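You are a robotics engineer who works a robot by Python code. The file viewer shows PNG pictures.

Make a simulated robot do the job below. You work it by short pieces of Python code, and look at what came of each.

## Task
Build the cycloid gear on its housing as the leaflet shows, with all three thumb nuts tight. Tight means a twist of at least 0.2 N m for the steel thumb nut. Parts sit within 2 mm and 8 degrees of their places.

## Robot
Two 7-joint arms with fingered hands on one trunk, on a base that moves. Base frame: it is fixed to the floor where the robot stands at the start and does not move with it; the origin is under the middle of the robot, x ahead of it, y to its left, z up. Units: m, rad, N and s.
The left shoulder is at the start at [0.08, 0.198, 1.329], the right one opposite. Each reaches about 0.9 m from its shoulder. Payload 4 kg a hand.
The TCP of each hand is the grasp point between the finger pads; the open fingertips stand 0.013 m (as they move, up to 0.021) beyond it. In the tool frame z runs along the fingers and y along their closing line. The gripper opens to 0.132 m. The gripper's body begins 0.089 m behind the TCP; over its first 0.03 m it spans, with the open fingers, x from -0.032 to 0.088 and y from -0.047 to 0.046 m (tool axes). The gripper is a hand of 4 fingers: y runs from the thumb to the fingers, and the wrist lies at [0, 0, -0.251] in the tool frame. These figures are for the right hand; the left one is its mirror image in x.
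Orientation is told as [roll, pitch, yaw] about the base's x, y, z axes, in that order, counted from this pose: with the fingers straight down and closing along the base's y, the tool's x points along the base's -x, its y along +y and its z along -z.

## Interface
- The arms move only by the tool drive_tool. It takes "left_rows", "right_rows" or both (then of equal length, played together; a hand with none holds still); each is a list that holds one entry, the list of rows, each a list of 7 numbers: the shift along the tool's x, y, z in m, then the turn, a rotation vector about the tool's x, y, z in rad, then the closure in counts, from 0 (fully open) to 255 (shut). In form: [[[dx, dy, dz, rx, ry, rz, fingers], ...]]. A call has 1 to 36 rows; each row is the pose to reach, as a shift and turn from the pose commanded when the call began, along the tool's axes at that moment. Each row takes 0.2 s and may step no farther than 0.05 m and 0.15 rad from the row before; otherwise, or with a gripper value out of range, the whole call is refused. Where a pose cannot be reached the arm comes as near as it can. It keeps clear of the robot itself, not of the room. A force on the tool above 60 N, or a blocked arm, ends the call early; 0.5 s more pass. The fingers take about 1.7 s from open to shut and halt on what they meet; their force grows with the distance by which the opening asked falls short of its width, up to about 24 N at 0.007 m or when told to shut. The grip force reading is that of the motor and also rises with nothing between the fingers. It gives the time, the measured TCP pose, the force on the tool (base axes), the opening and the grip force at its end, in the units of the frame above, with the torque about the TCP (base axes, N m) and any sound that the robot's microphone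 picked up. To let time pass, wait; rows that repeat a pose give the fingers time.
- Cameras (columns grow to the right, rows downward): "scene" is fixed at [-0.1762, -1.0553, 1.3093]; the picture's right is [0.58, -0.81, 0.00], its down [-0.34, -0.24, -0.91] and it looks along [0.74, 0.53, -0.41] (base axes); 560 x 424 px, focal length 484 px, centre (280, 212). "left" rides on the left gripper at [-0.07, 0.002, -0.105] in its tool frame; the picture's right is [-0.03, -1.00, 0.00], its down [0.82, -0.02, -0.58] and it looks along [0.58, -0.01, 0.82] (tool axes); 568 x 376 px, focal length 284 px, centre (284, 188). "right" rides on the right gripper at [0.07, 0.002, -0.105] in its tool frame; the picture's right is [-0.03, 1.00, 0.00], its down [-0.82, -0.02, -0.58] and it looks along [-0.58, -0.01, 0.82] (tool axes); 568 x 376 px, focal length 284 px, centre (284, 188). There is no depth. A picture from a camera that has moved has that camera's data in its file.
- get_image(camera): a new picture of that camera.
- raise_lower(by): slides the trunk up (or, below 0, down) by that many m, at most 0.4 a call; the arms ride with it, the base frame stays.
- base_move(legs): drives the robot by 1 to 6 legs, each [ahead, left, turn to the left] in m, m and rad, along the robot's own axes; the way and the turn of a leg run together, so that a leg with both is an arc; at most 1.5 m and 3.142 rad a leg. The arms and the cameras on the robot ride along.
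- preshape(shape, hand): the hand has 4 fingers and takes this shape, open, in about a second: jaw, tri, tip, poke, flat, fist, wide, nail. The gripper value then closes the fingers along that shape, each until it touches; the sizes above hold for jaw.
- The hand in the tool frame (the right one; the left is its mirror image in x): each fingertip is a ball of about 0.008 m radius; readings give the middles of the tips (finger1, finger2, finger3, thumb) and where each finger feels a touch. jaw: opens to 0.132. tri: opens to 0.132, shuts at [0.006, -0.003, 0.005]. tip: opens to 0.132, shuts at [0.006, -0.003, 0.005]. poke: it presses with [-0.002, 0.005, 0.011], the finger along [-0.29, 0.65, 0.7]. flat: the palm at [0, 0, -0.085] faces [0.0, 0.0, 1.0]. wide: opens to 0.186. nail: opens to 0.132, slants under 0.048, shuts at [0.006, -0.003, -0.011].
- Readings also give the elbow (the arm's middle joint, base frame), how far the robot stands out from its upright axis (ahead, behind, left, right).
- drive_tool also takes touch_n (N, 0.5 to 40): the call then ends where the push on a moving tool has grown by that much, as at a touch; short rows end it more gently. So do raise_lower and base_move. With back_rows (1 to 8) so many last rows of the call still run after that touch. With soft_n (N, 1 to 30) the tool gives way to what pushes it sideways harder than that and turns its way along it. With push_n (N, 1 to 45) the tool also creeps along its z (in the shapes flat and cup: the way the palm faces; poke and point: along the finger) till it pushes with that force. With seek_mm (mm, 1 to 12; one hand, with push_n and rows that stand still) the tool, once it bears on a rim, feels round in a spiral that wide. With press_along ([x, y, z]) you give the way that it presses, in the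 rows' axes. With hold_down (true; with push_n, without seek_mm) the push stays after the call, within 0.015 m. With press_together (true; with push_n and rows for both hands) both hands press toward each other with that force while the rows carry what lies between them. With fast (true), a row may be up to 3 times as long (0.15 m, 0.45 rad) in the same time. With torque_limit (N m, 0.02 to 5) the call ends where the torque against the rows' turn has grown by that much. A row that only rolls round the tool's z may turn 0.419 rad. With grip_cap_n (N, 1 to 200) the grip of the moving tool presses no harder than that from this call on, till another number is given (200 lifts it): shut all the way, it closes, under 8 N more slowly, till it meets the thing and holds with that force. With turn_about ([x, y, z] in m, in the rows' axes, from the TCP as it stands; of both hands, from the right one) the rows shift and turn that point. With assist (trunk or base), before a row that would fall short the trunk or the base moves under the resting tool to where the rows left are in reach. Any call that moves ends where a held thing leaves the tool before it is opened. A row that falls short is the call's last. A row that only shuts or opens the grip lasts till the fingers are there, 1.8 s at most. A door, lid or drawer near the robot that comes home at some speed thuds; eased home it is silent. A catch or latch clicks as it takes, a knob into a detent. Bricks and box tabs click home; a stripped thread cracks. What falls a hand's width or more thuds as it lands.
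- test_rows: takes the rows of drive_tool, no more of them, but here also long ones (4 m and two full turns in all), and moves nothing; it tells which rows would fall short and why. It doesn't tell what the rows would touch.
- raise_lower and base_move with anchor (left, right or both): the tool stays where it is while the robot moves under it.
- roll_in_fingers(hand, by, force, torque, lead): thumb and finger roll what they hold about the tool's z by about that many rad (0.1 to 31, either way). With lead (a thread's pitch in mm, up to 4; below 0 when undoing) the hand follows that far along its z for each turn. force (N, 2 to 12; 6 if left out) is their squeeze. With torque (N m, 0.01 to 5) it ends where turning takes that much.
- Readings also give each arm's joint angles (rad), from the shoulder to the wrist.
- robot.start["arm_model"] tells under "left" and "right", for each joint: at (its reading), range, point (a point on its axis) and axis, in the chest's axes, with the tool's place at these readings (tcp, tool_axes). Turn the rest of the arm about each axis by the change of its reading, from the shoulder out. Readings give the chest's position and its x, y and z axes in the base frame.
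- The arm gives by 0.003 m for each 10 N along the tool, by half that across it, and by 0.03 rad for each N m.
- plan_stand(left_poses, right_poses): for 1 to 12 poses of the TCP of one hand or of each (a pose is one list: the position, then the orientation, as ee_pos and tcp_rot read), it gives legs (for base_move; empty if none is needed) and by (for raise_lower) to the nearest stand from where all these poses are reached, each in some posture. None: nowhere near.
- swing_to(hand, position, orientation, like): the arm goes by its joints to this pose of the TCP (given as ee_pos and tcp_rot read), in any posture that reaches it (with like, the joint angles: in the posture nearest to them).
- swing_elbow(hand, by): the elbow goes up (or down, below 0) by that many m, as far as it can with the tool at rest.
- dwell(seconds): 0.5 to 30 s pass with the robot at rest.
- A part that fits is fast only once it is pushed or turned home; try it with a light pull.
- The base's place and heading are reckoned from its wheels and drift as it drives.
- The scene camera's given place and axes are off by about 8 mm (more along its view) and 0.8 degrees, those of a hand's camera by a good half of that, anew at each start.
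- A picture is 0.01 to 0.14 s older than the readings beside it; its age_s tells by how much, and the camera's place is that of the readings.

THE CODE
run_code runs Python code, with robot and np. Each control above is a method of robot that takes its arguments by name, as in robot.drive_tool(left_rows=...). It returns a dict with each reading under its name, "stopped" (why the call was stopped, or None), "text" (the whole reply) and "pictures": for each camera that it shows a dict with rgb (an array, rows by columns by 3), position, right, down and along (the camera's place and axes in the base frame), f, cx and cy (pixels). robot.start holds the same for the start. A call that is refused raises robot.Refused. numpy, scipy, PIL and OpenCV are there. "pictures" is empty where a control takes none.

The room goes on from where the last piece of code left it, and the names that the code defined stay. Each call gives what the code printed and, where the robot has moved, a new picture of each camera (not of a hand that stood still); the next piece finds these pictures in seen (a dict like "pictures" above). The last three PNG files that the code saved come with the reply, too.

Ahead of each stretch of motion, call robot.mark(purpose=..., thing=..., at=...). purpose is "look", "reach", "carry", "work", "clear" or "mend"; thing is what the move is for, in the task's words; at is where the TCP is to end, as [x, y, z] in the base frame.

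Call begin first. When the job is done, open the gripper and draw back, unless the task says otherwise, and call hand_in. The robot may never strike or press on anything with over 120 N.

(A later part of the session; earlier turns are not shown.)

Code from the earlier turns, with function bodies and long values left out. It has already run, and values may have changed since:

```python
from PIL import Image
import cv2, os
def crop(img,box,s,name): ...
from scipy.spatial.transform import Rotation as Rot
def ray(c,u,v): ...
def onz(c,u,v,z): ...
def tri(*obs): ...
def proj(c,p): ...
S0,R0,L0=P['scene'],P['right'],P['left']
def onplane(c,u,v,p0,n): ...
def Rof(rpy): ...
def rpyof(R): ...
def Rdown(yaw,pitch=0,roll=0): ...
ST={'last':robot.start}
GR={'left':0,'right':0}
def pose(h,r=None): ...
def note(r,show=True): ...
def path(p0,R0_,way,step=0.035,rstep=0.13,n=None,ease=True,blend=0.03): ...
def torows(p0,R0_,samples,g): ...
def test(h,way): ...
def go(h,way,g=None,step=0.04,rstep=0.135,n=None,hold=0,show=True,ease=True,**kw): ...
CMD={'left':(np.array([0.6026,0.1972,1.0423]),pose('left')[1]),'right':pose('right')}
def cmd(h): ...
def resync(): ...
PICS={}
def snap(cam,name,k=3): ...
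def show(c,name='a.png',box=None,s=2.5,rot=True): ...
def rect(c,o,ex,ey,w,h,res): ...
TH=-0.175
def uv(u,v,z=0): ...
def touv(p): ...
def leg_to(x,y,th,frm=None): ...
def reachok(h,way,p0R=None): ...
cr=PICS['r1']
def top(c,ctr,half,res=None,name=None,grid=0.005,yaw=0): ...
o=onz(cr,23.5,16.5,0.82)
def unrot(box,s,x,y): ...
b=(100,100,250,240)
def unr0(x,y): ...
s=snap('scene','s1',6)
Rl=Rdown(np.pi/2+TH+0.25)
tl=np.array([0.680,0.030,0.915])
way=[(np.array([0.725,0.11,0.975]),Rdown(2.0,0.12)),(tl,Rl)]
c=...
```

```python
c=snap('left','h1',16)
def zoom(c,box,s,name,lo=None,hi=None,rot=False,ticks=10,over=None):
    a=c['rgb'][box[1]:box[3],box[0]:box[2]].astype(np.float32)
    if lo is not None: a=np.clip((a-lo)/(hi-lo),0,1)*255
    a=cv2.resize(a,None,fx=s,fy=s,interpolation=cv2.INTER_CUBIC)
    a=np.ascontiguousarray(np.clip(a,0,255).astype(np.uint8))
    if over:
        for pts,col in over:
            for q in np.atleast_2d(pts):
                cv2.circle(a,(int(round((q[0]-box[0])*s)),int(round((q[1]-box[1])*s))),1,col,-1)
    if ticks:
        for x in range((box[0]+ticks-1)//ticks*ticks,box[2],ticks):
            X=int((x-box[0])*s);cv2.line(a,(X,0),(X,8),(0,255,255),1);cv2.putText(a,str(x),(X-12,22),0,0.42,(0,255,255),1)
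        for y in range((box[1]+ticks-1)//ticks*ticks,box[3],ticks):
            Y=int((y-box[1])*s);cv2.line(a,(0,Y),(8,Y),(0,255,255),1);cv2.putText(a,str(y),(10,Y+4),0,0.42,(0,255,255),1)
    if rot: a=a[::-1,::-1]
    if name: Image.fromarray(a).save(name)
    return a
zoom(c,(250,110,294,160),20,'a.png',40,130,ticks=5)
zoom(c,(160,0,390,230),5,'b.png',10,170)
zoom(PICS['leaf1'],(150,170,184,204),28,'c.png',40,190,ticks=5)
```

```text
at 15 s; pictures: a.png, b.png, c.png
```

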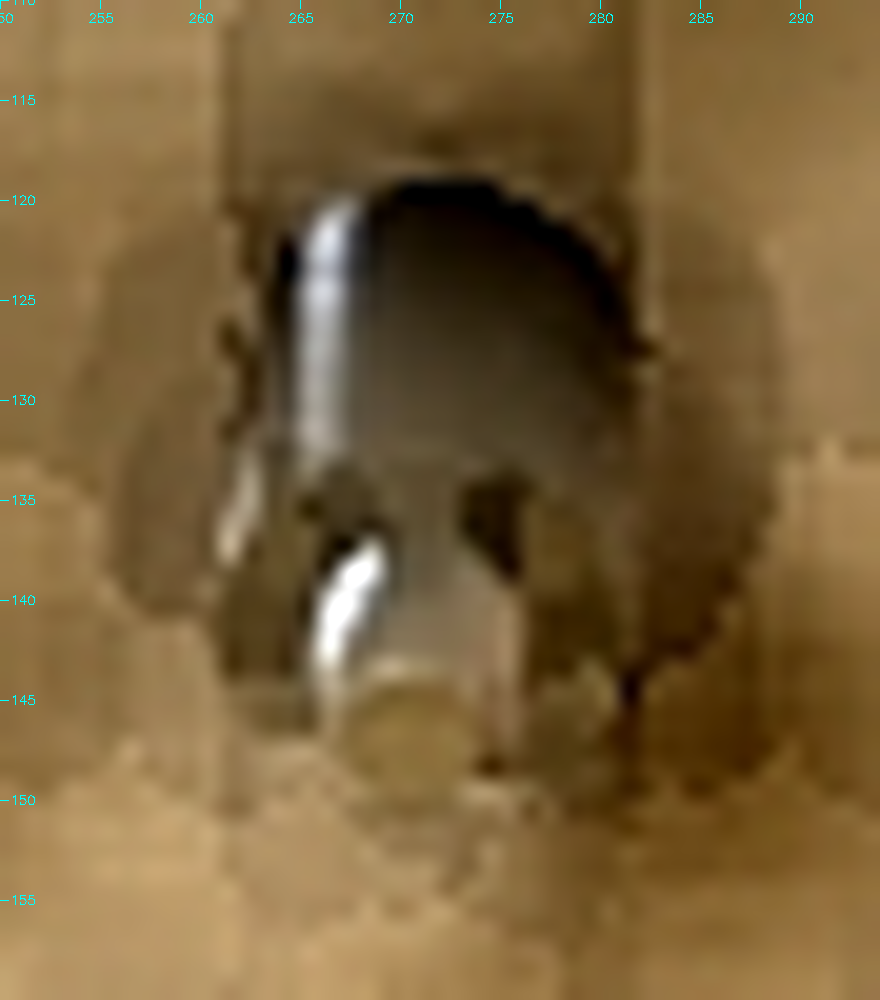

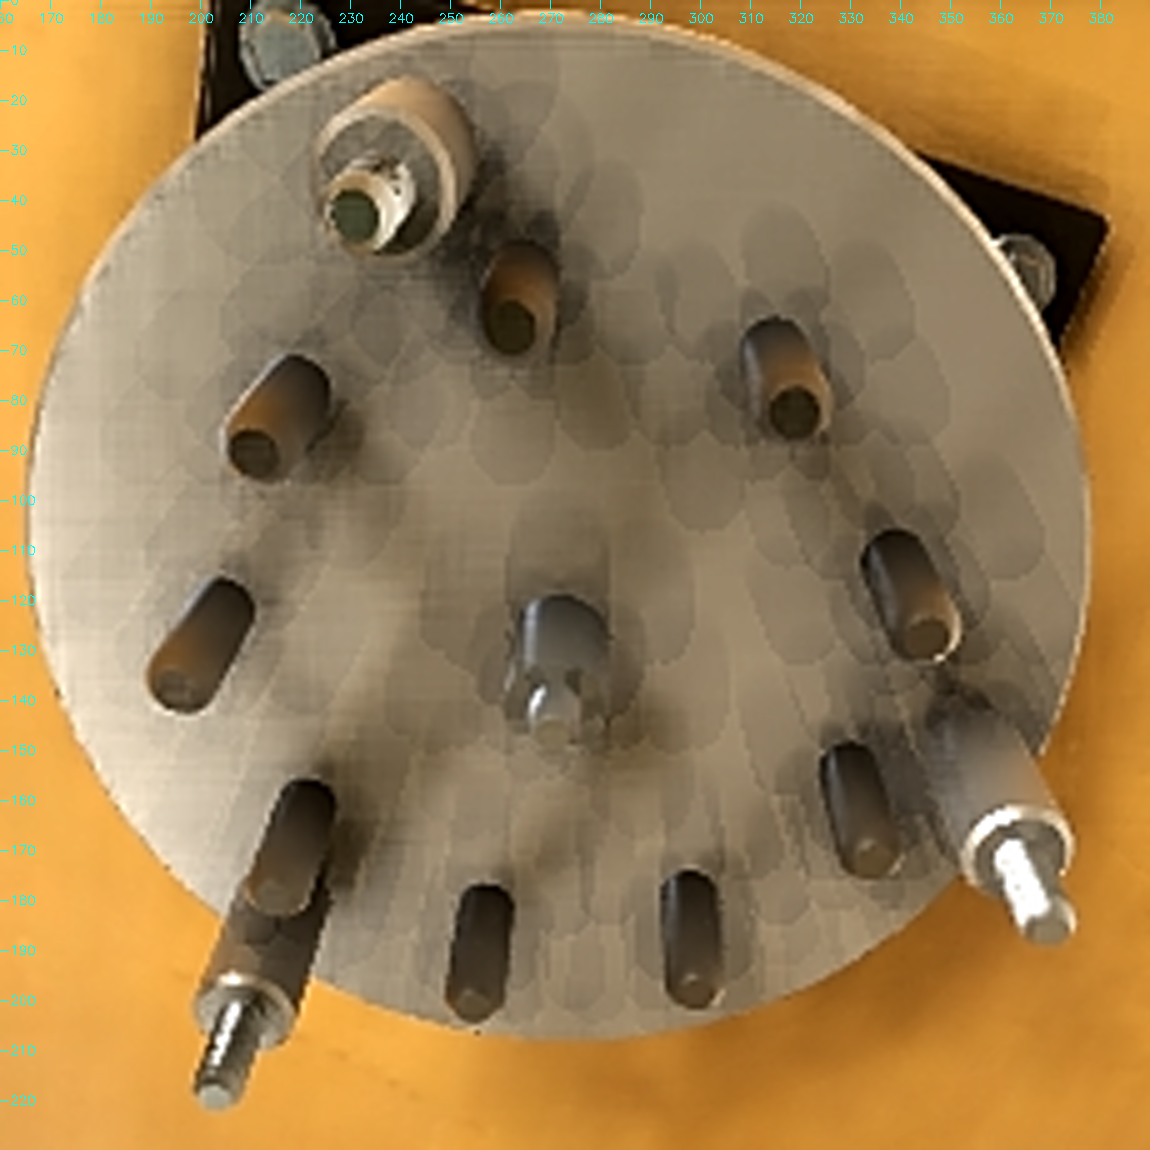

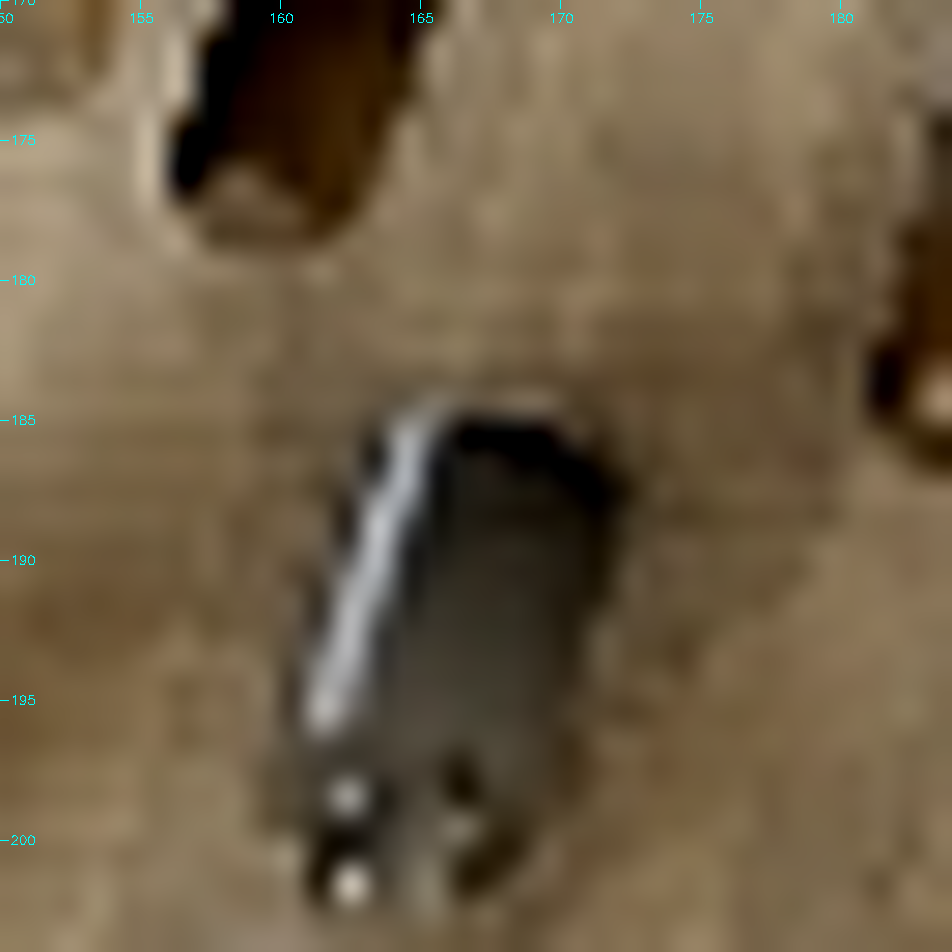

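```python
from scipy.optimize import least_squares
AM=robot.start['arm_model']
def fk(h,r,q=None,full=False):
    m=AM[h];q=np.array(r[h+'_joint angles']) if q is None else q
    R=np.eye(3);t=np.zeros(3);pts=[]
    for i in range(7):
        a=np.array(m['axis'][i]);a=a/np.linalg.norm(a);pt=np.array(m['point'][i])
        pts.append(R@pt+t)
        Ri=Rot.from_rotvec(a*(q[i]-m['at'][i])).as_matrix()
        t=t+R@(pt-Ri@pt);R=R@Ri
    p=R@np.array(m['tcp'])+t;Rt=R@np.array(m['tool_axes']).T
    Cx=np.array(r['chest axes']).T;cp=np.array(r['chest position'])
    if full: return [cp+Cx@x for x in pts+[p]]
    return cp+Cx@p,Cx@Rt
for r_ in (robot.start,ST['last']):
    for h in ('left','right'):
        p,R=fk(h,r_);pm,Rm=pose(h,r_);print(h,p,pm-p,Rot.from_matrix(Rm@R.T).as_rotvec())
g=robot.get_image(camera='left');print(g.keys());print(g['text'])
c=PICS['h1']
z5=lambda x,y:(160+x/5,y/5)
pins_px=[z5(*q) for q in [(513,327),(797,412),(927,638),(873,855),(697,987),(474,1000),(274,895),(175,688),(253,453)]]
studs_px=[z5(*q) for q in [(353,214),(1047,927),(215,1096)]]
sh_px=[z5(*q) for q in [(382,186),(1017,851),(245,1012)]]
for z in (0.865,0.87,0.875):
    Q=np.array([onz(c,*q,z) for q in pins_px]);ct=Q.mean(0);d=Q-ct
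    print(z,ct,np.hypot(d[:,0],d[:,1])*1000,np.degrees(np.arctan2(d[:,1],d[:,0])))
```

```text
left [0.6022 0.1954 1.0441] [ 0.0004  0.0018 -0.0018] [0.     0.0044 0.0007]
right [ 0.3976 -0.2273  0.9881] [ 0.0017  0.0001 -0.0014] [-0.0018  0.0057 -0.0017]
left [0.6798 0.0322 0.9144] [ 0.0024 -0.     -0.001 ] [ 0.0026  0.0045 -0.0005]
right [ 0.5661 -0.3466  0.9877] [ 0.0018  0.0003 -0.0006] [0.0016 0.0028 0.0004]
dict_keys(['stopped', 'text', 'taken', 'pictures'])
taken
0.865 [0.6737 0.0254 0.865 ] [43.7072 43.9542 43.9704 43.7338 43.422  43.3875 44.1695 44.2534 43.8877] [ 100.0197   59.6382   19.7859  -19.1171  -59.2494  -99.8659 -139.8017 -179.2269  140.9646]
0.87 [0.6737 0.0279 0.87  ] [42.2704 42.5093 42.525  42.2962 41.9946 41.9612 42.7175 42.7986 42.445 ] [ 100.0197   59.6382   19.7859  -19.1171  -59.2494  -99.8659 -139.8017 -179.2269  140.9646]
0.875 [0.6737 0.0304 0.875 ] [40.8336 41.0644 41.0795 40.8585 40.5672 40.5349 41.2655 41.3439 41.0023] [ 100.0197   59.6382   19.7859  -19.1171  -59.2494  -99.8659 -139.8017 -179.2269  140.9646]
at 15 s; pictures: none, as the robot has not moved
```

```python
LOG=[]
_note=note
def note(r,show=True):
    LOG.append({k:v for k,v in r.items() if k!='pictures'});return _note(r,show)
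def go2(wl,wr,gl=None,gr=None,step=0.04,rstep=0.135,show=True,**kw):
    N=max(len(path(*cmd('left'),wl,step,rstep)),len(path(*cmd('right'),wr,step,rstep)))
    rows={};ends={}
    for h,w,g in (('left',wl,gl),('right',wr,gr)):
        p0,R0_=cmd(h);sm=path(p0,R0_,w,step,rstep,N);g=GR[h] if g is None else g
        rows[h+'_rows']=[torows(p0,R0_,sm,g)];ends[h]=(sm[-1],g)
    t=robot.test_rows(**rows)['text']
    if 'every row is in reach' not in t: print('NOT OK',t);return None
    r=note(robot.drive_tool(**rows,**kw),show)
    for h in ends:
        GR[h]=ends[h][1] if not hasattr(ends[h][1],'__len__') else ends[h][1][-1];pm,Rm=pose(h)
        CMD[h]=ends[h][0] if r['stopped'] is None and np.linalg.norm(pm-ends[h][0][0])<0.005 else (pm,Rm)
    return r
rad=np.radians
Hc=np.array([0.674,0.028,0.847])
def obs_pose(Hc,az=95,d=0.12,z=0.925,tilt=10):
    a=rad(az);return np.array([Hc[0]+d*np.cos(a),Hc[1]+d*np.sin(a),z]),Rdown(a,rad(tilt))
cam0=np.array([0.478,-0.545,0.81])
pre=cam0+np.array([0,0,0.05])
robot.mark(purpose='reach',thing='brass cam',at=pre.tolist())
r=note(robot.preshape(shape='nail',hand='right'));print(r['text'])
```

```text
t 16.0 stopped None base [0.2119, -0.0581, -0.162]
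  left [0.6823 0.0323 0.9136] [ 0.001 -0.001  1.652] F [0.8, 0.1, -0.7] T [0.02, 0.01, 0.01] w 0.1319 g 0.2
  right [ 0.568  -0.3463  0.9872] [ 0.     0.002 -0.164] F [0.3, -0.7, 0.0] T [0.0, -0.01, 0.05] w 0.132 g 0.1
time: 16.0
left_ee_pos: [0.6823, 0.0323, 0.9136]
left_tcp_rot: [0.001, -0.001, 1.652]
left_force: [0.8, 0.1, -0.7]
left_ft_torque: [0.02, 0.01, 0.01]
left_width: 0.1319
left_grip_force: 0.2
left_shape: jaw
left_fingertips: [[-0.0177, 0.0742, 0.0055], [0.0176, 0.074, 0.0052], [0.0177, -0.0735, 0.0044], [-0.0181, -0.0738, 0.0052]]
left_joint angles: [-0.086, -0.401, 1.114, 1.227, 2.145, 2.517, -0.665]
left_elbow: [0.3923, 0.1072, 1.0886]
right_ee_pos: [0.568, -0.3463, 0.9872]
right_tcp_rot: [0.0, 0.002, -0.164]
right_force: [0.3, -0.7, 0.0]
right_ft_torque: [0.0, -0.01, 0.05]
right_width: 0.132
right_grip_force: 0.1
right_shape: nail
right_fingertips: [[0.018, 0.0744, 0.0051], [-0.0173, 0.0739, 0.005], [-0.0179, -0.0738, 0.0049], [0.0181, -0.0738, 0.0048]]
right_joint angles: [0.091, -0.733, 1.524, 1.26, 1.881, 2.822, 0.22]
right_elbow: [0.2885, -0.2737, 1.1307]
trunk travel left (down, up): [-0.757, 0.083]
robot x, y, heading: [0.2119, -0.0581, -0.162]
stands out: [0.537, 0.275, 0.275, 0.31]
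chest position: [0.2129, -0.0581, 1.3468]
chest axes: [[0.9865, -0.1637, -0.0014], [0.1637, 0.9865, 0.0001], [0.0014, -0.0003, 1.0]]
at 16 s; pictures: scene
```

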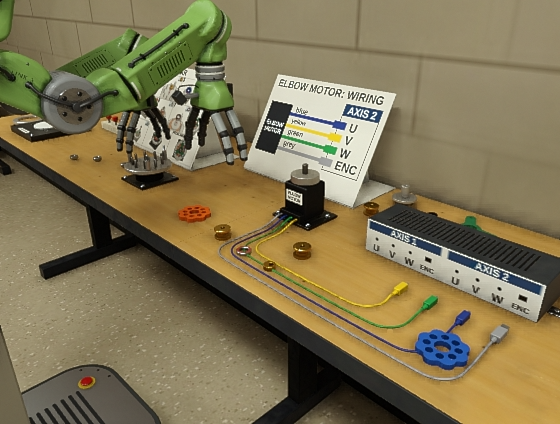

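```python
def cnt(w): return float(np.clip(255*(1-w/0.132),0,255))
pre=np.array([0.478,-0.545,0.862])
Rg=Rdown(rad(-50))
pl,Rl=obs_pose(Hc)
r=go2([(pl,Rl)],[(np.array([0.50,-0.50,0.91]),Rdown(rad(-42))),(pre,Rg)],gr=cnt(0.036),step=0.03)
print(r['text'])
c=snap('right','c1',6);show(c)
p,R=c['tcp'];print(R.T@(c['position']-p))
cl=snap('left','h2',8)
```

```text
NOT OK right hand would fall short: row 1, 2, 3, 4, 5, 6, 7, 8, 9, 10 (row 1: the arm would meet the robot's body; short by 0.004 m and 0.017 rad; another posture of the arm reaches the last pose; with assist the robot looks for a place from which the rows are in reach)
left fingertips at the last pose, as now bent (base frame): [[0.591, 0.16, 0.915], [0.594, 0.124, 0.921], [0.741, 0.138, 0.922], [0.738, 0.173, 0.916]]
right fingertips at the last pose, as now bent (base frame): [[0.522, -0.484, 0.857], [0.545, -0.511, 0.857], [0.431, -0.607, 0.857], [0.408, -0.579, 0.857]]
Traceback (most recent call last):
  File "code16", line 7, in <module>
    print(r['text'])
          ~^^^^^^^^
TypeError: 'NoneType' object is not subscriptable
at 16 s; pictures: scene
```

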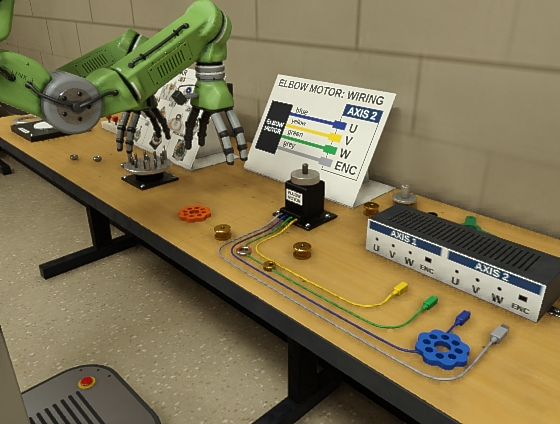

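```python
def tpath(h,way,step=0.03,rstep=0.135):
    p0,R0_=cmd(h);sm=path(p0,R0_,way,step,rstep)
    t=robot.test_rows(**{h+'_rows':[torows(p0,R0_,sm,GR[h])]})['text'].split('\n')[0]
    return len(sm),t
print(np.array(fk('right',ST['last'],full=True)))
for via in ([0.62,-0.42,0.98],[0.60,-0.46,0.93],[0.57,-0.36,0.92],[0.60,-0.38,0.90],[0.58,-0.52,0.95]):
    print(via,tpath('right',[(np.array(via),Rdown(rad(-25))),(pre,Rg)]))
print(robot.plan_stand(right_poses=[list(pre)+[0,0,rad(-50)],[0.674,0.028,0.86,0,0,rad(80)]])['text'])
```

```text
[[ 0.2566 -0.2655  1.4471]
 [ 0.2566 -0.2655  1.347 ]
 [ 0.148  -0.2371  1.2221]
 [ 0.2881 -0.2737  1.1298]
 [ 0.388  -0.2998  1.143 ]
 [ 0.566  -0.3462  1.239 ]
 [ 0.566  -0.3464  1.169 ]
 [ 0.5661 -0.3467  0.9877]]
[0.62, -0.42, 0.98] (12, 'every row is in reach')
[0.6, -0.46, 0.93] (11, 'every row is in reach')
[0.57, -0.36, 0.92] (11, 'every row is in reach')
[0.6, -0.38, 0.9] (12, 'every row is in reach')
[0.58, -0.52, 0.95] (12, "right hand would fall short: row 1 (row 1: the arm would meet the robot's body; short by 0.004 m and 0.0 rad; another posture of the arm reaches the last pose; with assist the robot looks for a place from which the rows are in reach)")
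legs: [[0.0, 0.075, 0.0]]
by: 0.0
at 16 s; pictures: scene
```

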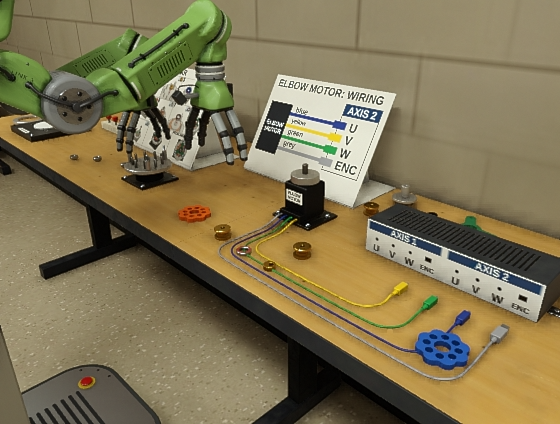

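```python
r=go2([(pl,Rl)],[(np.array([0.565,-0.385,0.935]),Rdown(rad(-20))),(pre,Rg)],gr=cnt(0.036),step=0.03)
if r:
    print(r['text'])
    c=snap('right','c1',6);show(c)
    p,R=c['tcp'];print(R.T@(c['position']-p))
    cl=snap('left','h2',8)
```

```text
t 18.6 stopped None base [0.2119, -0.0581, -0.162]
  left [0.6666 0.1485 0.922 ] [-0.002  0.172  1.657] F [-0.2, 1.1, 0.7] T [0.0, -0.03, 0.01] w 0.1319 g 0.1
  right [ 0.4768 -0.5448  0.8616] [ 0.004  0.004 -0.872] F [0.2, 0.5, -0.4] T [0.02, -0.02, -0.04] w 0.0347 g 0.1
time: 18.6
left_ee_pos: [0.6666, 0.1485, 0.922]
left_tcp_rot: [-0.002, 0.172, 1.657]
left_force: [-0.2, 1.1, 0.7]
left_ft_torque: [0.0, -0.03, 0.01]
left_width: 0.1319
left_grip_force: 0.1
left_shape: jaw
left_fingertips: [[-0.0177, 0.0742, 0.0055], [0.0176, 0.074, 0.0052], [0.0177, -0.0735, 0.0044], [-0.0181, -0.0738, 0.0052]]
left_joint angles: [0.361, -0.536, 1.208, 1.271, 2.309, 2.543, -1.059]
left_elbow: [0.371, 0.1348, 1.0955]
right_ee_pos: [0.4768, -0.5448, 0.8616]
right_tcp_rot: [0.004, 0.004, -0.872]
right_force: [0.2, 0.5, -0.4]
right_ft_torque: [0.02, -0.02, -0.04]
right_width: 0.0347
right_grip_force: 0.1
right_shape: nail
right_fingertips: [[0.0183, 0.0251, -0.0112], [-0.0186, 0.0254, -0.0119], [-0.0186, -0.0253, -0.0109], [0.0179, -0.0263, -0.0101]]
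right_joint angles: [0.749, -0.407, 0.951, 1.297, 2.283, 2.335, 0.667]
right_elbow: [0.2889, -0.3055, 1.0671]
left joints allow a turn about the tool's z of: [2.094, -4.189]
right joints allow a turn about the tool's z of: [2.443, -3.84]
trunk travel left (down, up): [-0.757, 0.083]
robot x, y, heading: [0.2119, -0.0581, -0.162]
stands out: [0.503, 0.275, 0.391, 0.513]
chest position: [0.2127, -0.0582, 1.3471]
chest axes: [[0.9865, -0.1637, -0.0013], [0.1637, 0.9865, 0.0002], [0.0012, -0.0005, 1.0]]
[ 0.0705  0.0013 -0.1053]
at 19 s; pictures: scene, right, left, a.png
```

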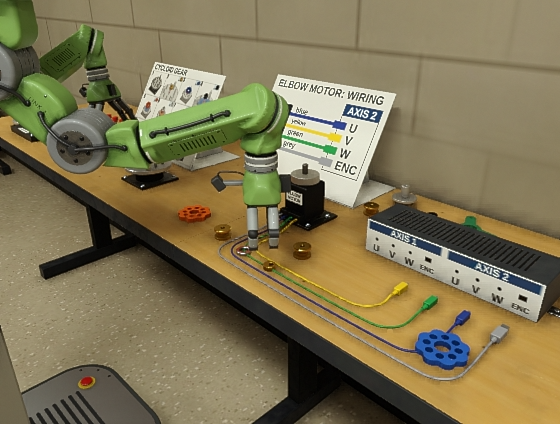

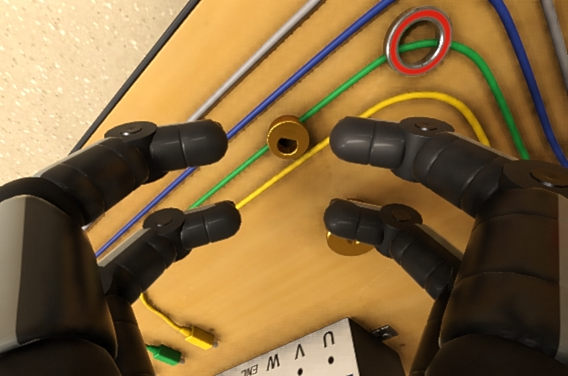

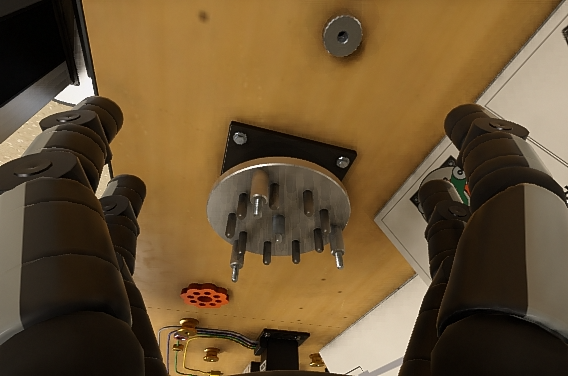

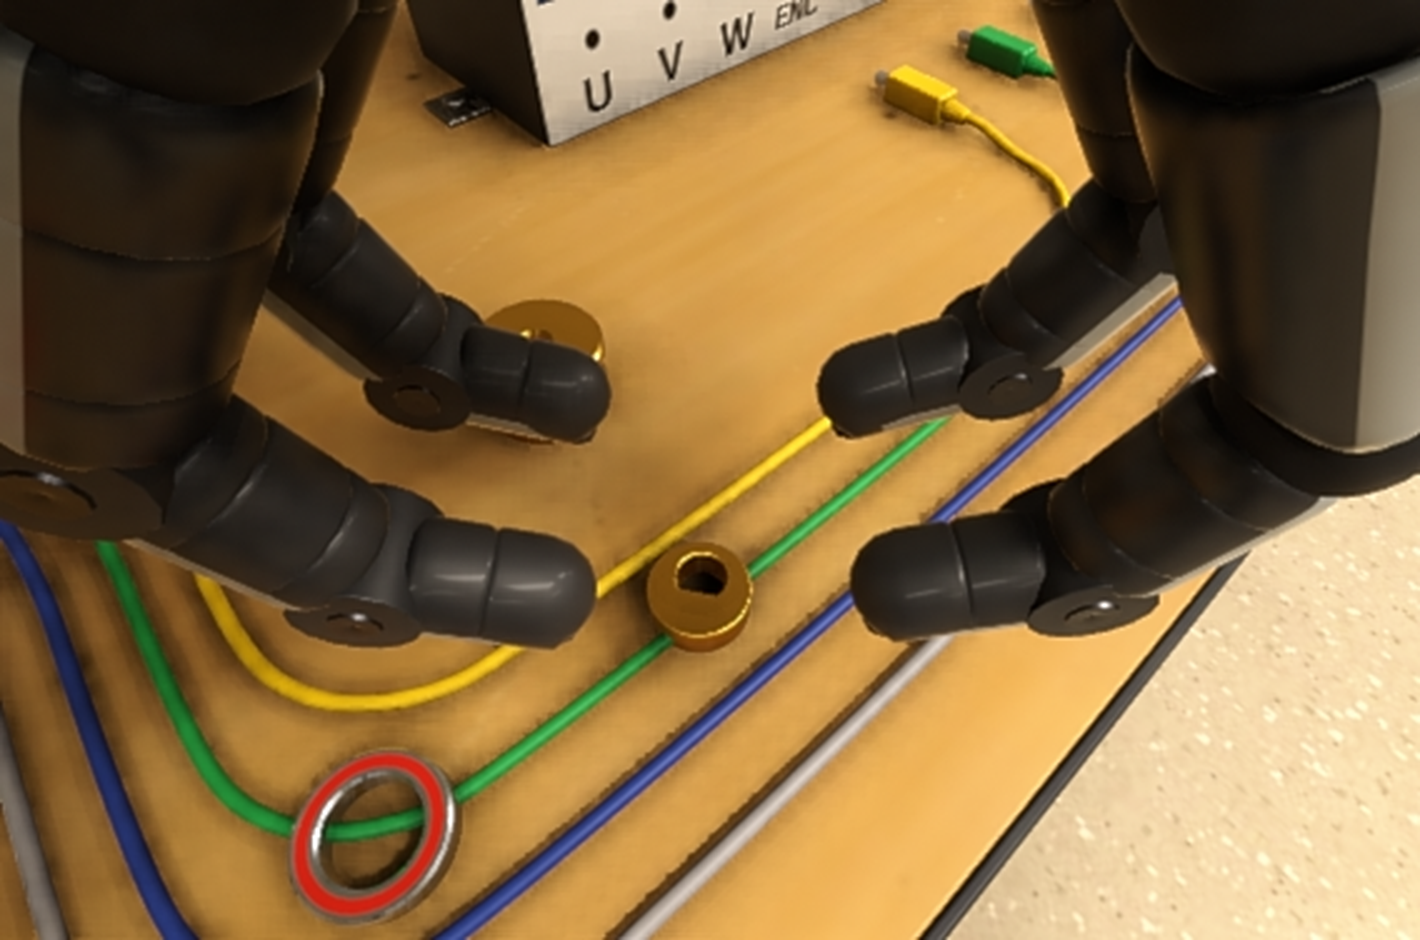

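```python
c=snap('right','c1',12)
zoom(c,(258,105,320,170),15,'a.png',0,220,ticks=5)
zoom(c,(150,100,420,260),5,'b.png',0,150)
s=snap('scene','s2',6)
zoom(s,(205,150,315,280),8,'c.png',0,200)
```

```text
at 19 s; pictures: a.png, b.png, c.png
```

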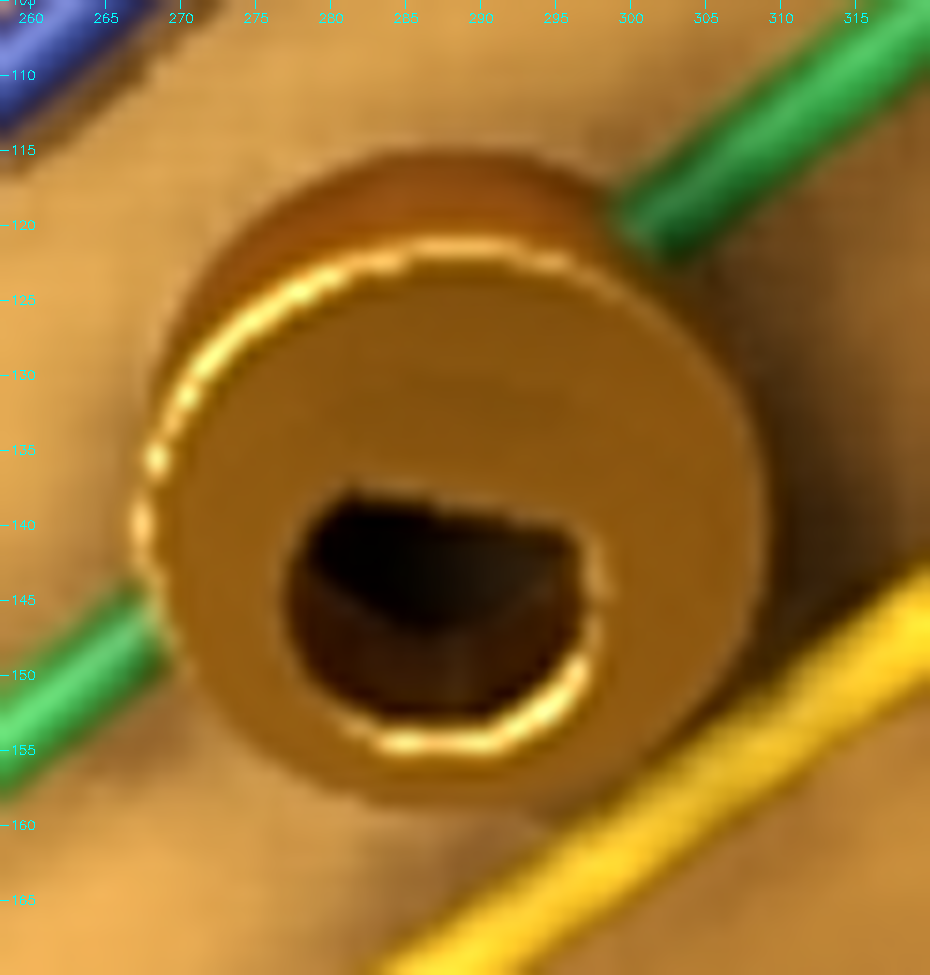

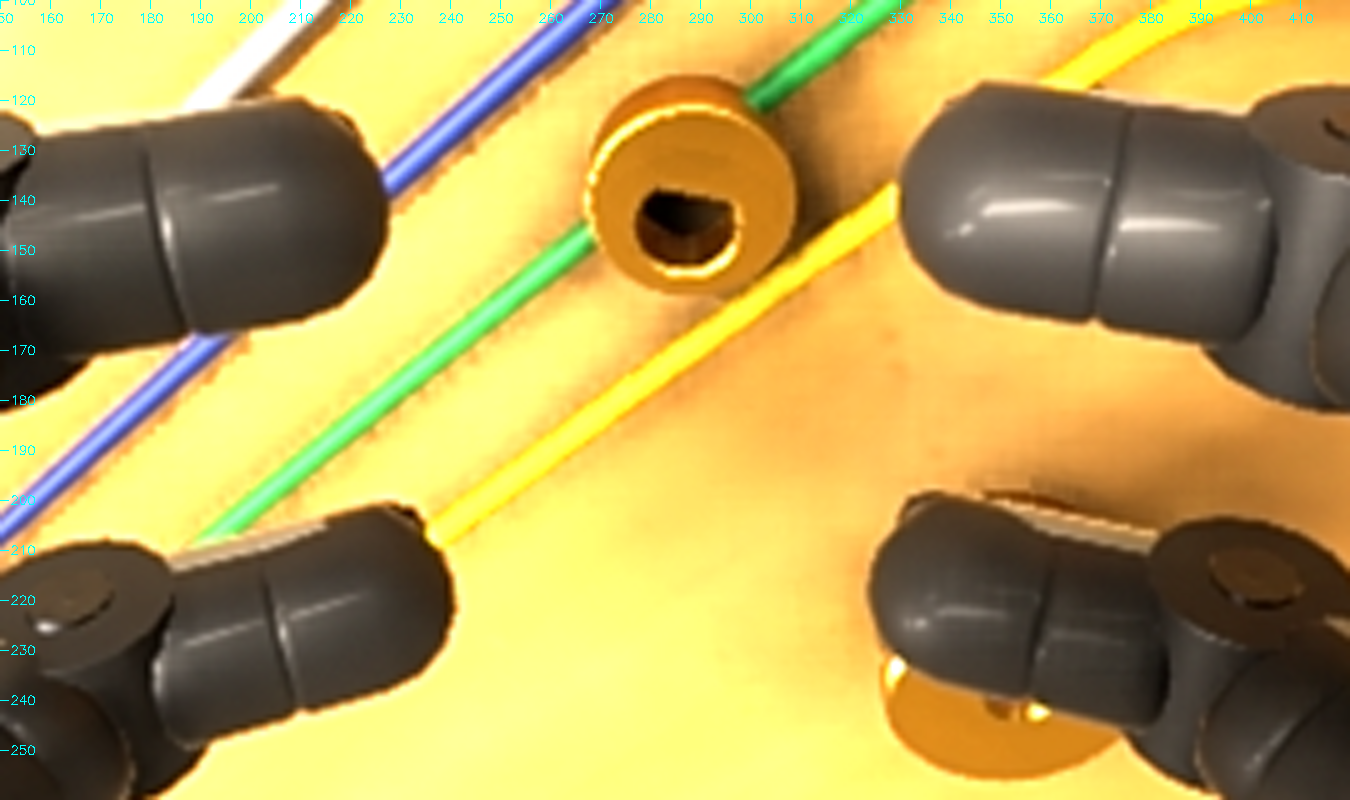

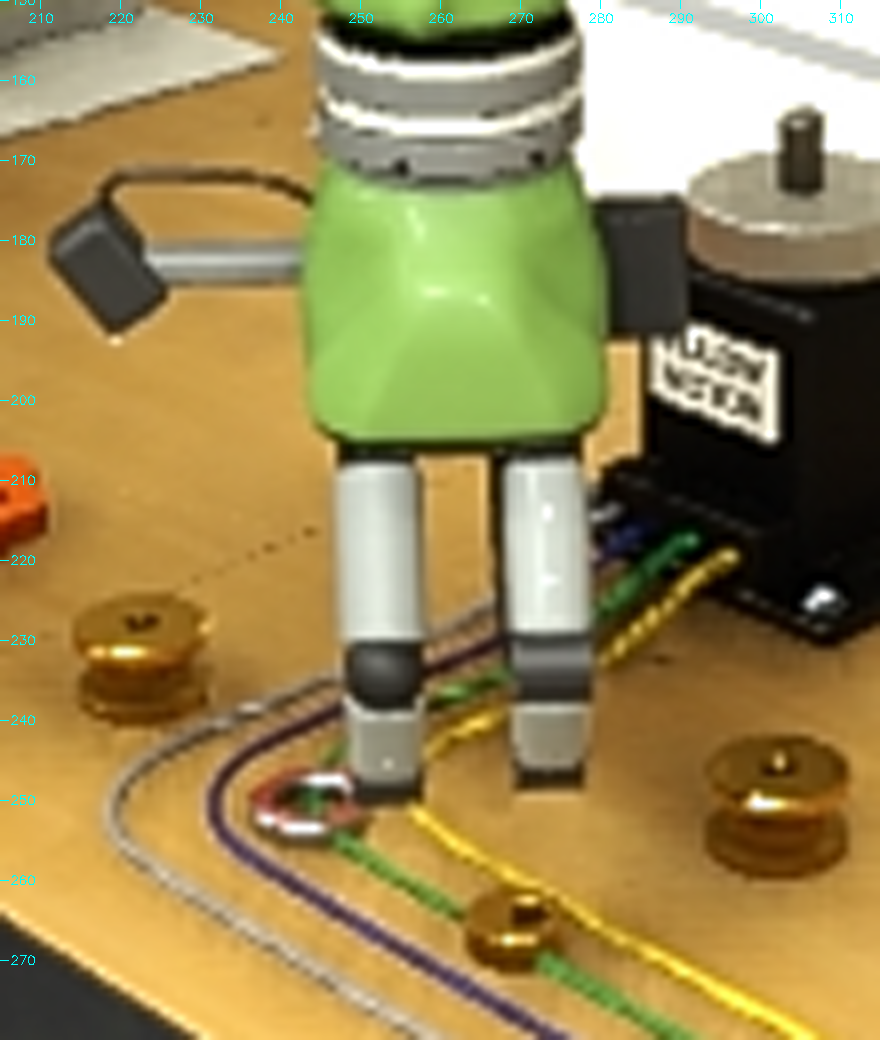

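```python
c=PICS['c1'];cr=PICS['r1']
pr=proj(cr,[0.479,-0.5446,0.82])
print('cam top',tri((c,288.1,140.6),(cr,*pr)))
p,R=c['tcp']
tips=np.array(ST['last']['right_fingertips'])
for t in tips:
    w=p+R@t;print(t,proj(c,w),0.008*284.4/((w-c['position'])@c['along']))
print('bearing',tri((c,418.3,41.5),(cr,125,21)))
for z in (0.81,0.815,0.82):
    print(z,onz(c,288.1,140.6,z),np.linalg.norm(onz(c,267,140,z)-onz(c,309.3,140,z)))
def circ(ct,r,n=60,a0=0,a1=2*np.pi):
    a=np.linspace(a0,a1,n,endpoint=False);return np.array(ct)+r*np.c_[np.cos(a),np.sin(a),0*a]
def projs(c,Q):
    q=np.atleast_2d(Q)-c['position'];z=q@c['along']
    return np.c_[c['cx']+c['f']*(q@c['right'])/z,c['cy']+c['f']*(q@c['down'])/z]
# housing from two left views
zoom(PICS['h2'],(200,110,365,295),6,'a.png',10,200)
```

```text
cam top (array([ 0.4788, -0.5442,  0.8201]), [0.0003180139414168033, 0.00031801394141694534])
[ 0.0183  0.0251 -0.0112] [351.1945 155.1017] 21.345772569587925
[-0.0186  0.0254 -0.0119] [343.0456 228.586 ] 17.868112425718238
[-0.0186 -0.0253 -0.0109] [230.511  229.1339] 17.647676733396278
[ 0.0179 -0.0263 -0.0101] [215.3524 157.6699] 20.96924242940744
bearing (array([ 0.4963, -0.4667,  0.8159]), [0.00038685195198678477, 0.00038685195198700985])
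0.81 [ 0.4817 -0.5476  0.81  ] 0.02554551227289728
0.815 [ 0.4802 -0.5458  0.815 ] 0.024732995979230083
0.82 [ 0.4786 -0.544   0.82  ] 0.023920479685562858
at 19 s; pictures: a.png
```

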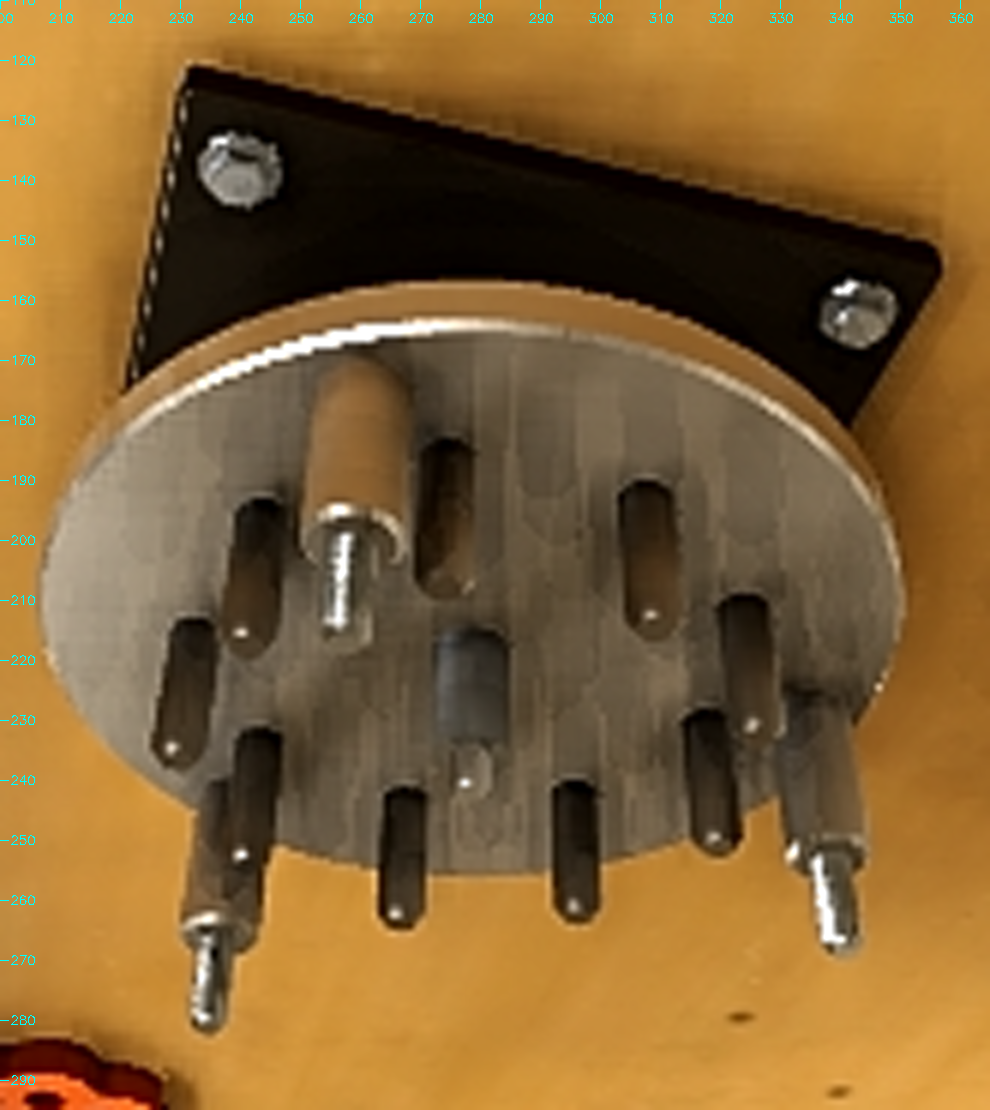

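```python
from scipy.ndimage import map_coordinates, gaussian_filter1d
def samp(img,U_,V_):
    return np.stack([map_coordinates(img[...,k].astype(np.float32),[V_-0.5,U_-0.5],order=1,mode='nearest') for k in range(3)],-1)
def edges(img,pts,nrm,L=3.0,sign=0,w=None):
    ts=np.arange(-L-1,L+1.01,0.2)
    A=samp(img,pts[:,0:1]+nrm[:,0:1]*ts,pts[:,1:2]+nrm[:,1:2]*ts)
    G=gaussian_filter1d(A,3.0,axis=1,order=1,mode='nearest')*5
    if w is not None: g=G@np.array(w,float)
    elif sign: g=sign*G.mean(-1)
    else: g=np.linalg.norm(G,axis=-1)/1.7
    g=g[:,5:-5];t=ts[5:-5];k=np.clip(g.argmax(1),1,len(t)-2);i=np.arange(len(k))
    a,b,cc=g[i,k-1],g[i,k],g[i,k+1];d=np.clip(0.5*(a-cc)/(a-2*b+cc-1e-9),-1,1)
    return pts+nrm*(t[k]+0.2*d)[:,None],b
def tipedge(c,ct,r,a0,a1,L=4):
    a=rad(np.linspace(a0,a1,24));nr=np.c_[np.cos(a),np.sin(a)]
    return edges(c['rgb'],np.array(ct)+r*nr,nr,L,sign=1)[0]
cr=PICS['r1'];c=PICS['c1']
E_nail=[tipedge(c,(352,139.5),22,95,205),tipedge(c,(342,218),18,90,195),tipedge(c,(222.5,220),18,-15,90),tipedge(c,(205.5,142),22,-20,85)]
zoom(c,(180,105,380,250),6,'a.png',0,200,over=[(x,(255,0,0)) for x in E_nail])
zoom(cr,(30,85,170,230),7,'b.png',0,200)
zoom(cr,(400,85,540,230),7,'c.png',0,200)
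```

```text
at 19 s; pictures: a.png, b.png, c.png
```

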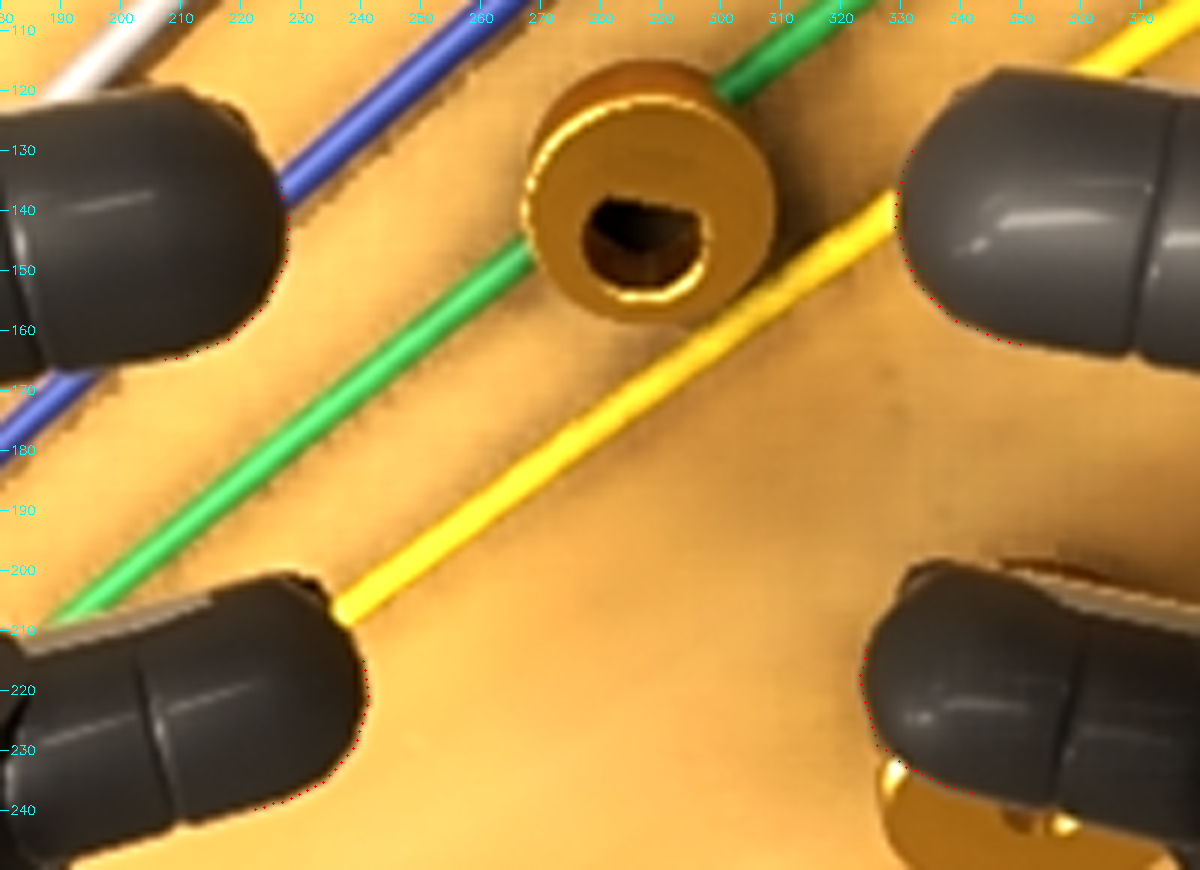

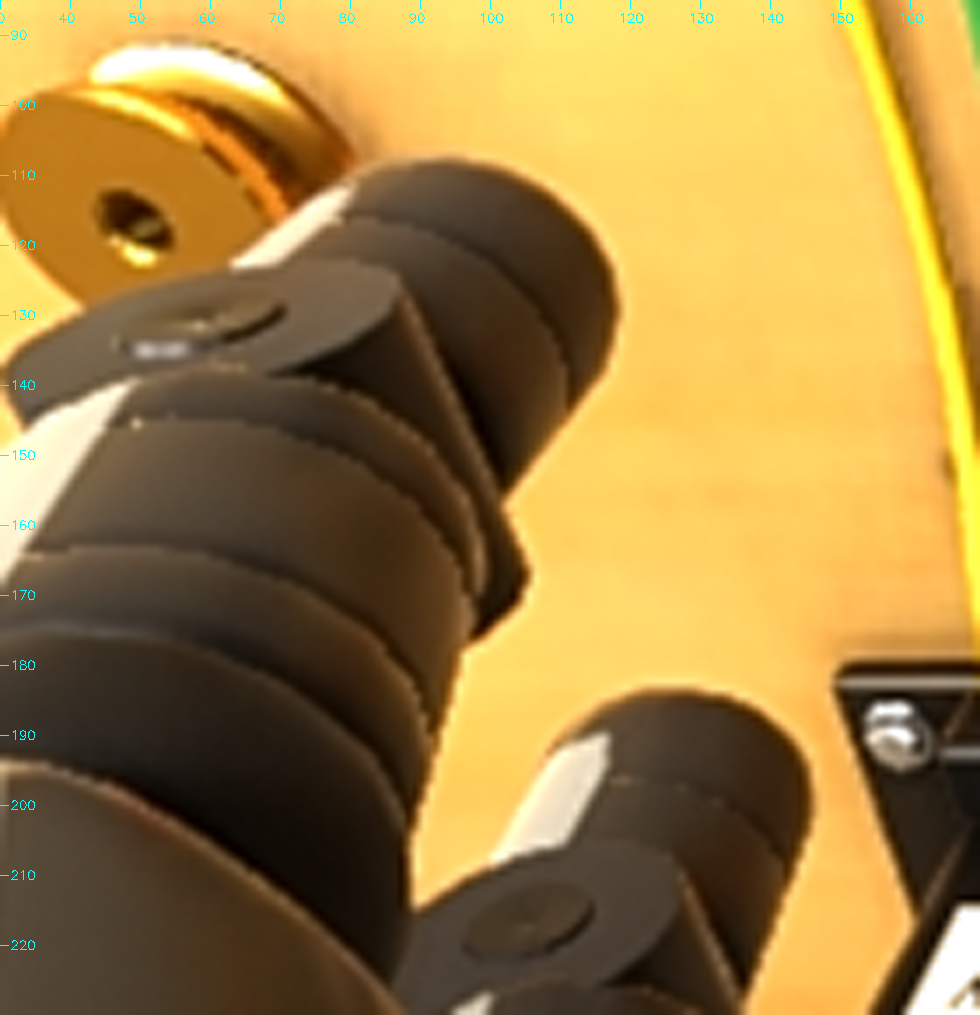

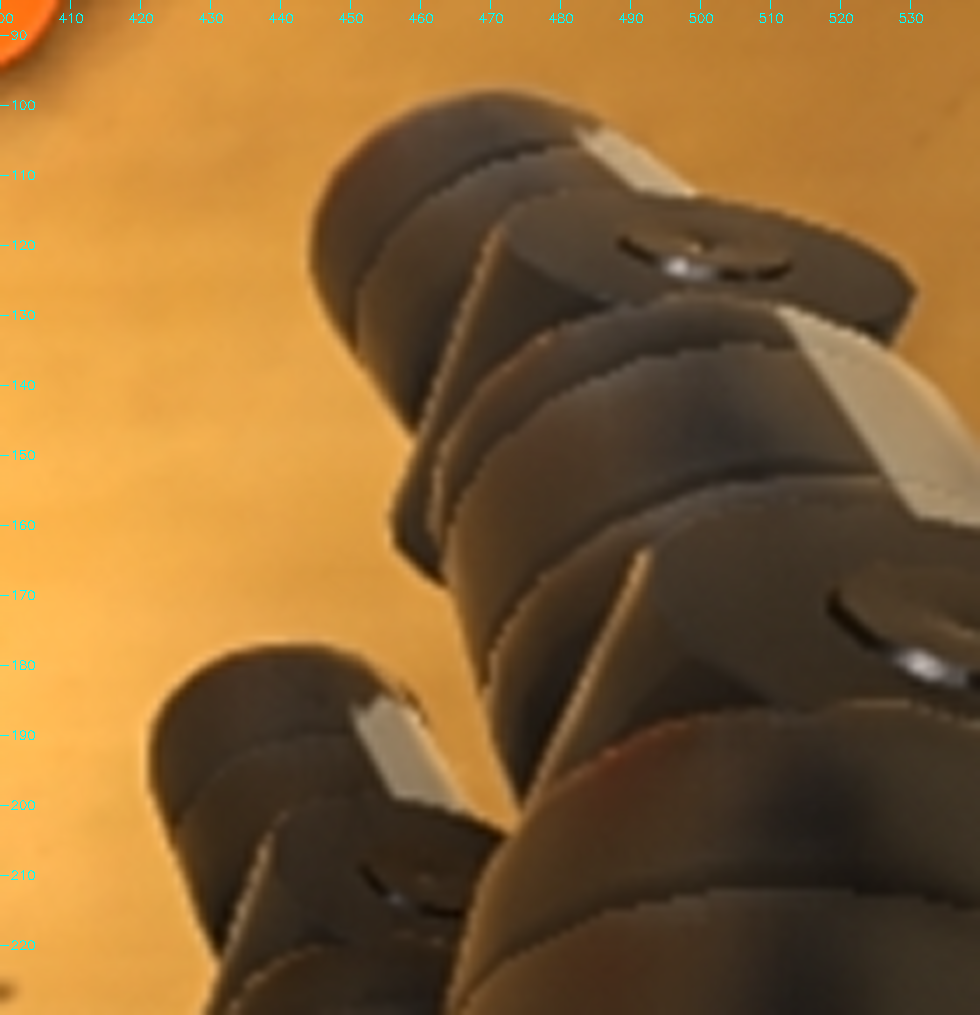

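```python
def camtool(c):
    p,R=c['tcp'];return R.T@(c['position']-p),R.T@np.c_[c['right'],c['down'],c['along']]
def orth(M):
    u,_,v=np.linalg.svd(M);return u@v
E_open=[tipedge(cr,(468,121),23,165,285,5),tipedge(cr,(441,196),19,170,285,5),tipedge(cr,(126,202),19.5,250,370,5),tipedge(cr,(94,131),23.5,255,375,5)]
T_open=np.array([[0.018,0.074,0.005],[-0.018,0.074,0.005],[-0.018,-0.074,0.005],[0.018,-0.074,0.005]])
T_nail=np.array([[0.018,0.0255,-0.011],[-0.018,0.0255,-0.011],[-0.018,-0.0255,-0.011],[0.018,-0.0255,-0.011]])
NOM={'right':(np.array([0.0705,0.002,-0.105]),orth(np.mean([camtool(PICS[k])[1] for k in('r1','c1')],0))),
     'left':(np.array([-0.0702,0.002,-0.105]),orth(np.mean([camtool(PICS[k])[1] for k in('leaf1','leaf2','h1','h2')],0)))}
def tipres(t,M,E,T,r=0.008):
    out=[]
    for e_,ct in zip(E,T):
        d=np.c_[(e_[:,0]-284)/284.4,(e_[:,1]-188)/284.4,np.ones(len(e_))]@M.T;d/=np.linalg.norm(d,axis=1)[:,None]
        out.append((np.linalg.norm(np.cross(ct-t,d),axis=1)-r)*1000)
    return np.concatenate(out)
def fitcam(h,sets,rotw=1/0.45,free_r=False):
    t0,M0=NOM[h]
    def f(x):
        t=t0+x[:3]/1000;M=Rot.from_rotvec(rad(x[3:6])).as_matrix()@M0
        return np.concatenate([tipres(t,M,E,T,0.008+x[6]/1000)/0.8 for E,T in sets]+[x[3:6]*rotw,x[:3]/6,[x[6]*(0.5 if free_r else 100)]])
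    s=least_squares(f,np.zeros(7));return s.x,np.sqrt(np.mean((s.fun[:-7]*0.8)**2))
print('open',fitcam('right',[(E_open,T_open)]))
print('nail',fitcam('right',[(E_nail,T_nail)]))
print('both',fitcam('right',[(E_open,T_open),(E_nail,T_nail)]))
print('both r',fitcam('right',[(E_open,T_open),(E_nail,T_nail)],free_r=True))
cl=PICS['h2']
zoom(PICS['h1'],(30,80,170,225),7,'a.png',0,200)
zoom(PICS['leaf2'],(400,80,540,225),7,'b.png',0,200)
```

```text
open (array([-8.0629,  1.1076,  2.6542,  0.1078,  0.1725,  0.0029,  0.0002]), np.float64(0.19836954486516206))
nail (array([-9.2703,  1.2242,  4.5423,  0.0705, -0.0321,  0.1653,  0.0001]), np.float64(0.1831969515096531))
both (array([-9.2101,  1.253 ,  2.4103,  0.1498,  0.6009,  0.0528, -0.003 ]), np.float64(0.28466140401929607))
both r (array([-8.7946,  1.2872,  2.2364,  0.1576,  0.4756,  0.0577, -0.1616]), np.float64(0.2607183809175984))
at 19 s; pictures: a.png, b.png
```

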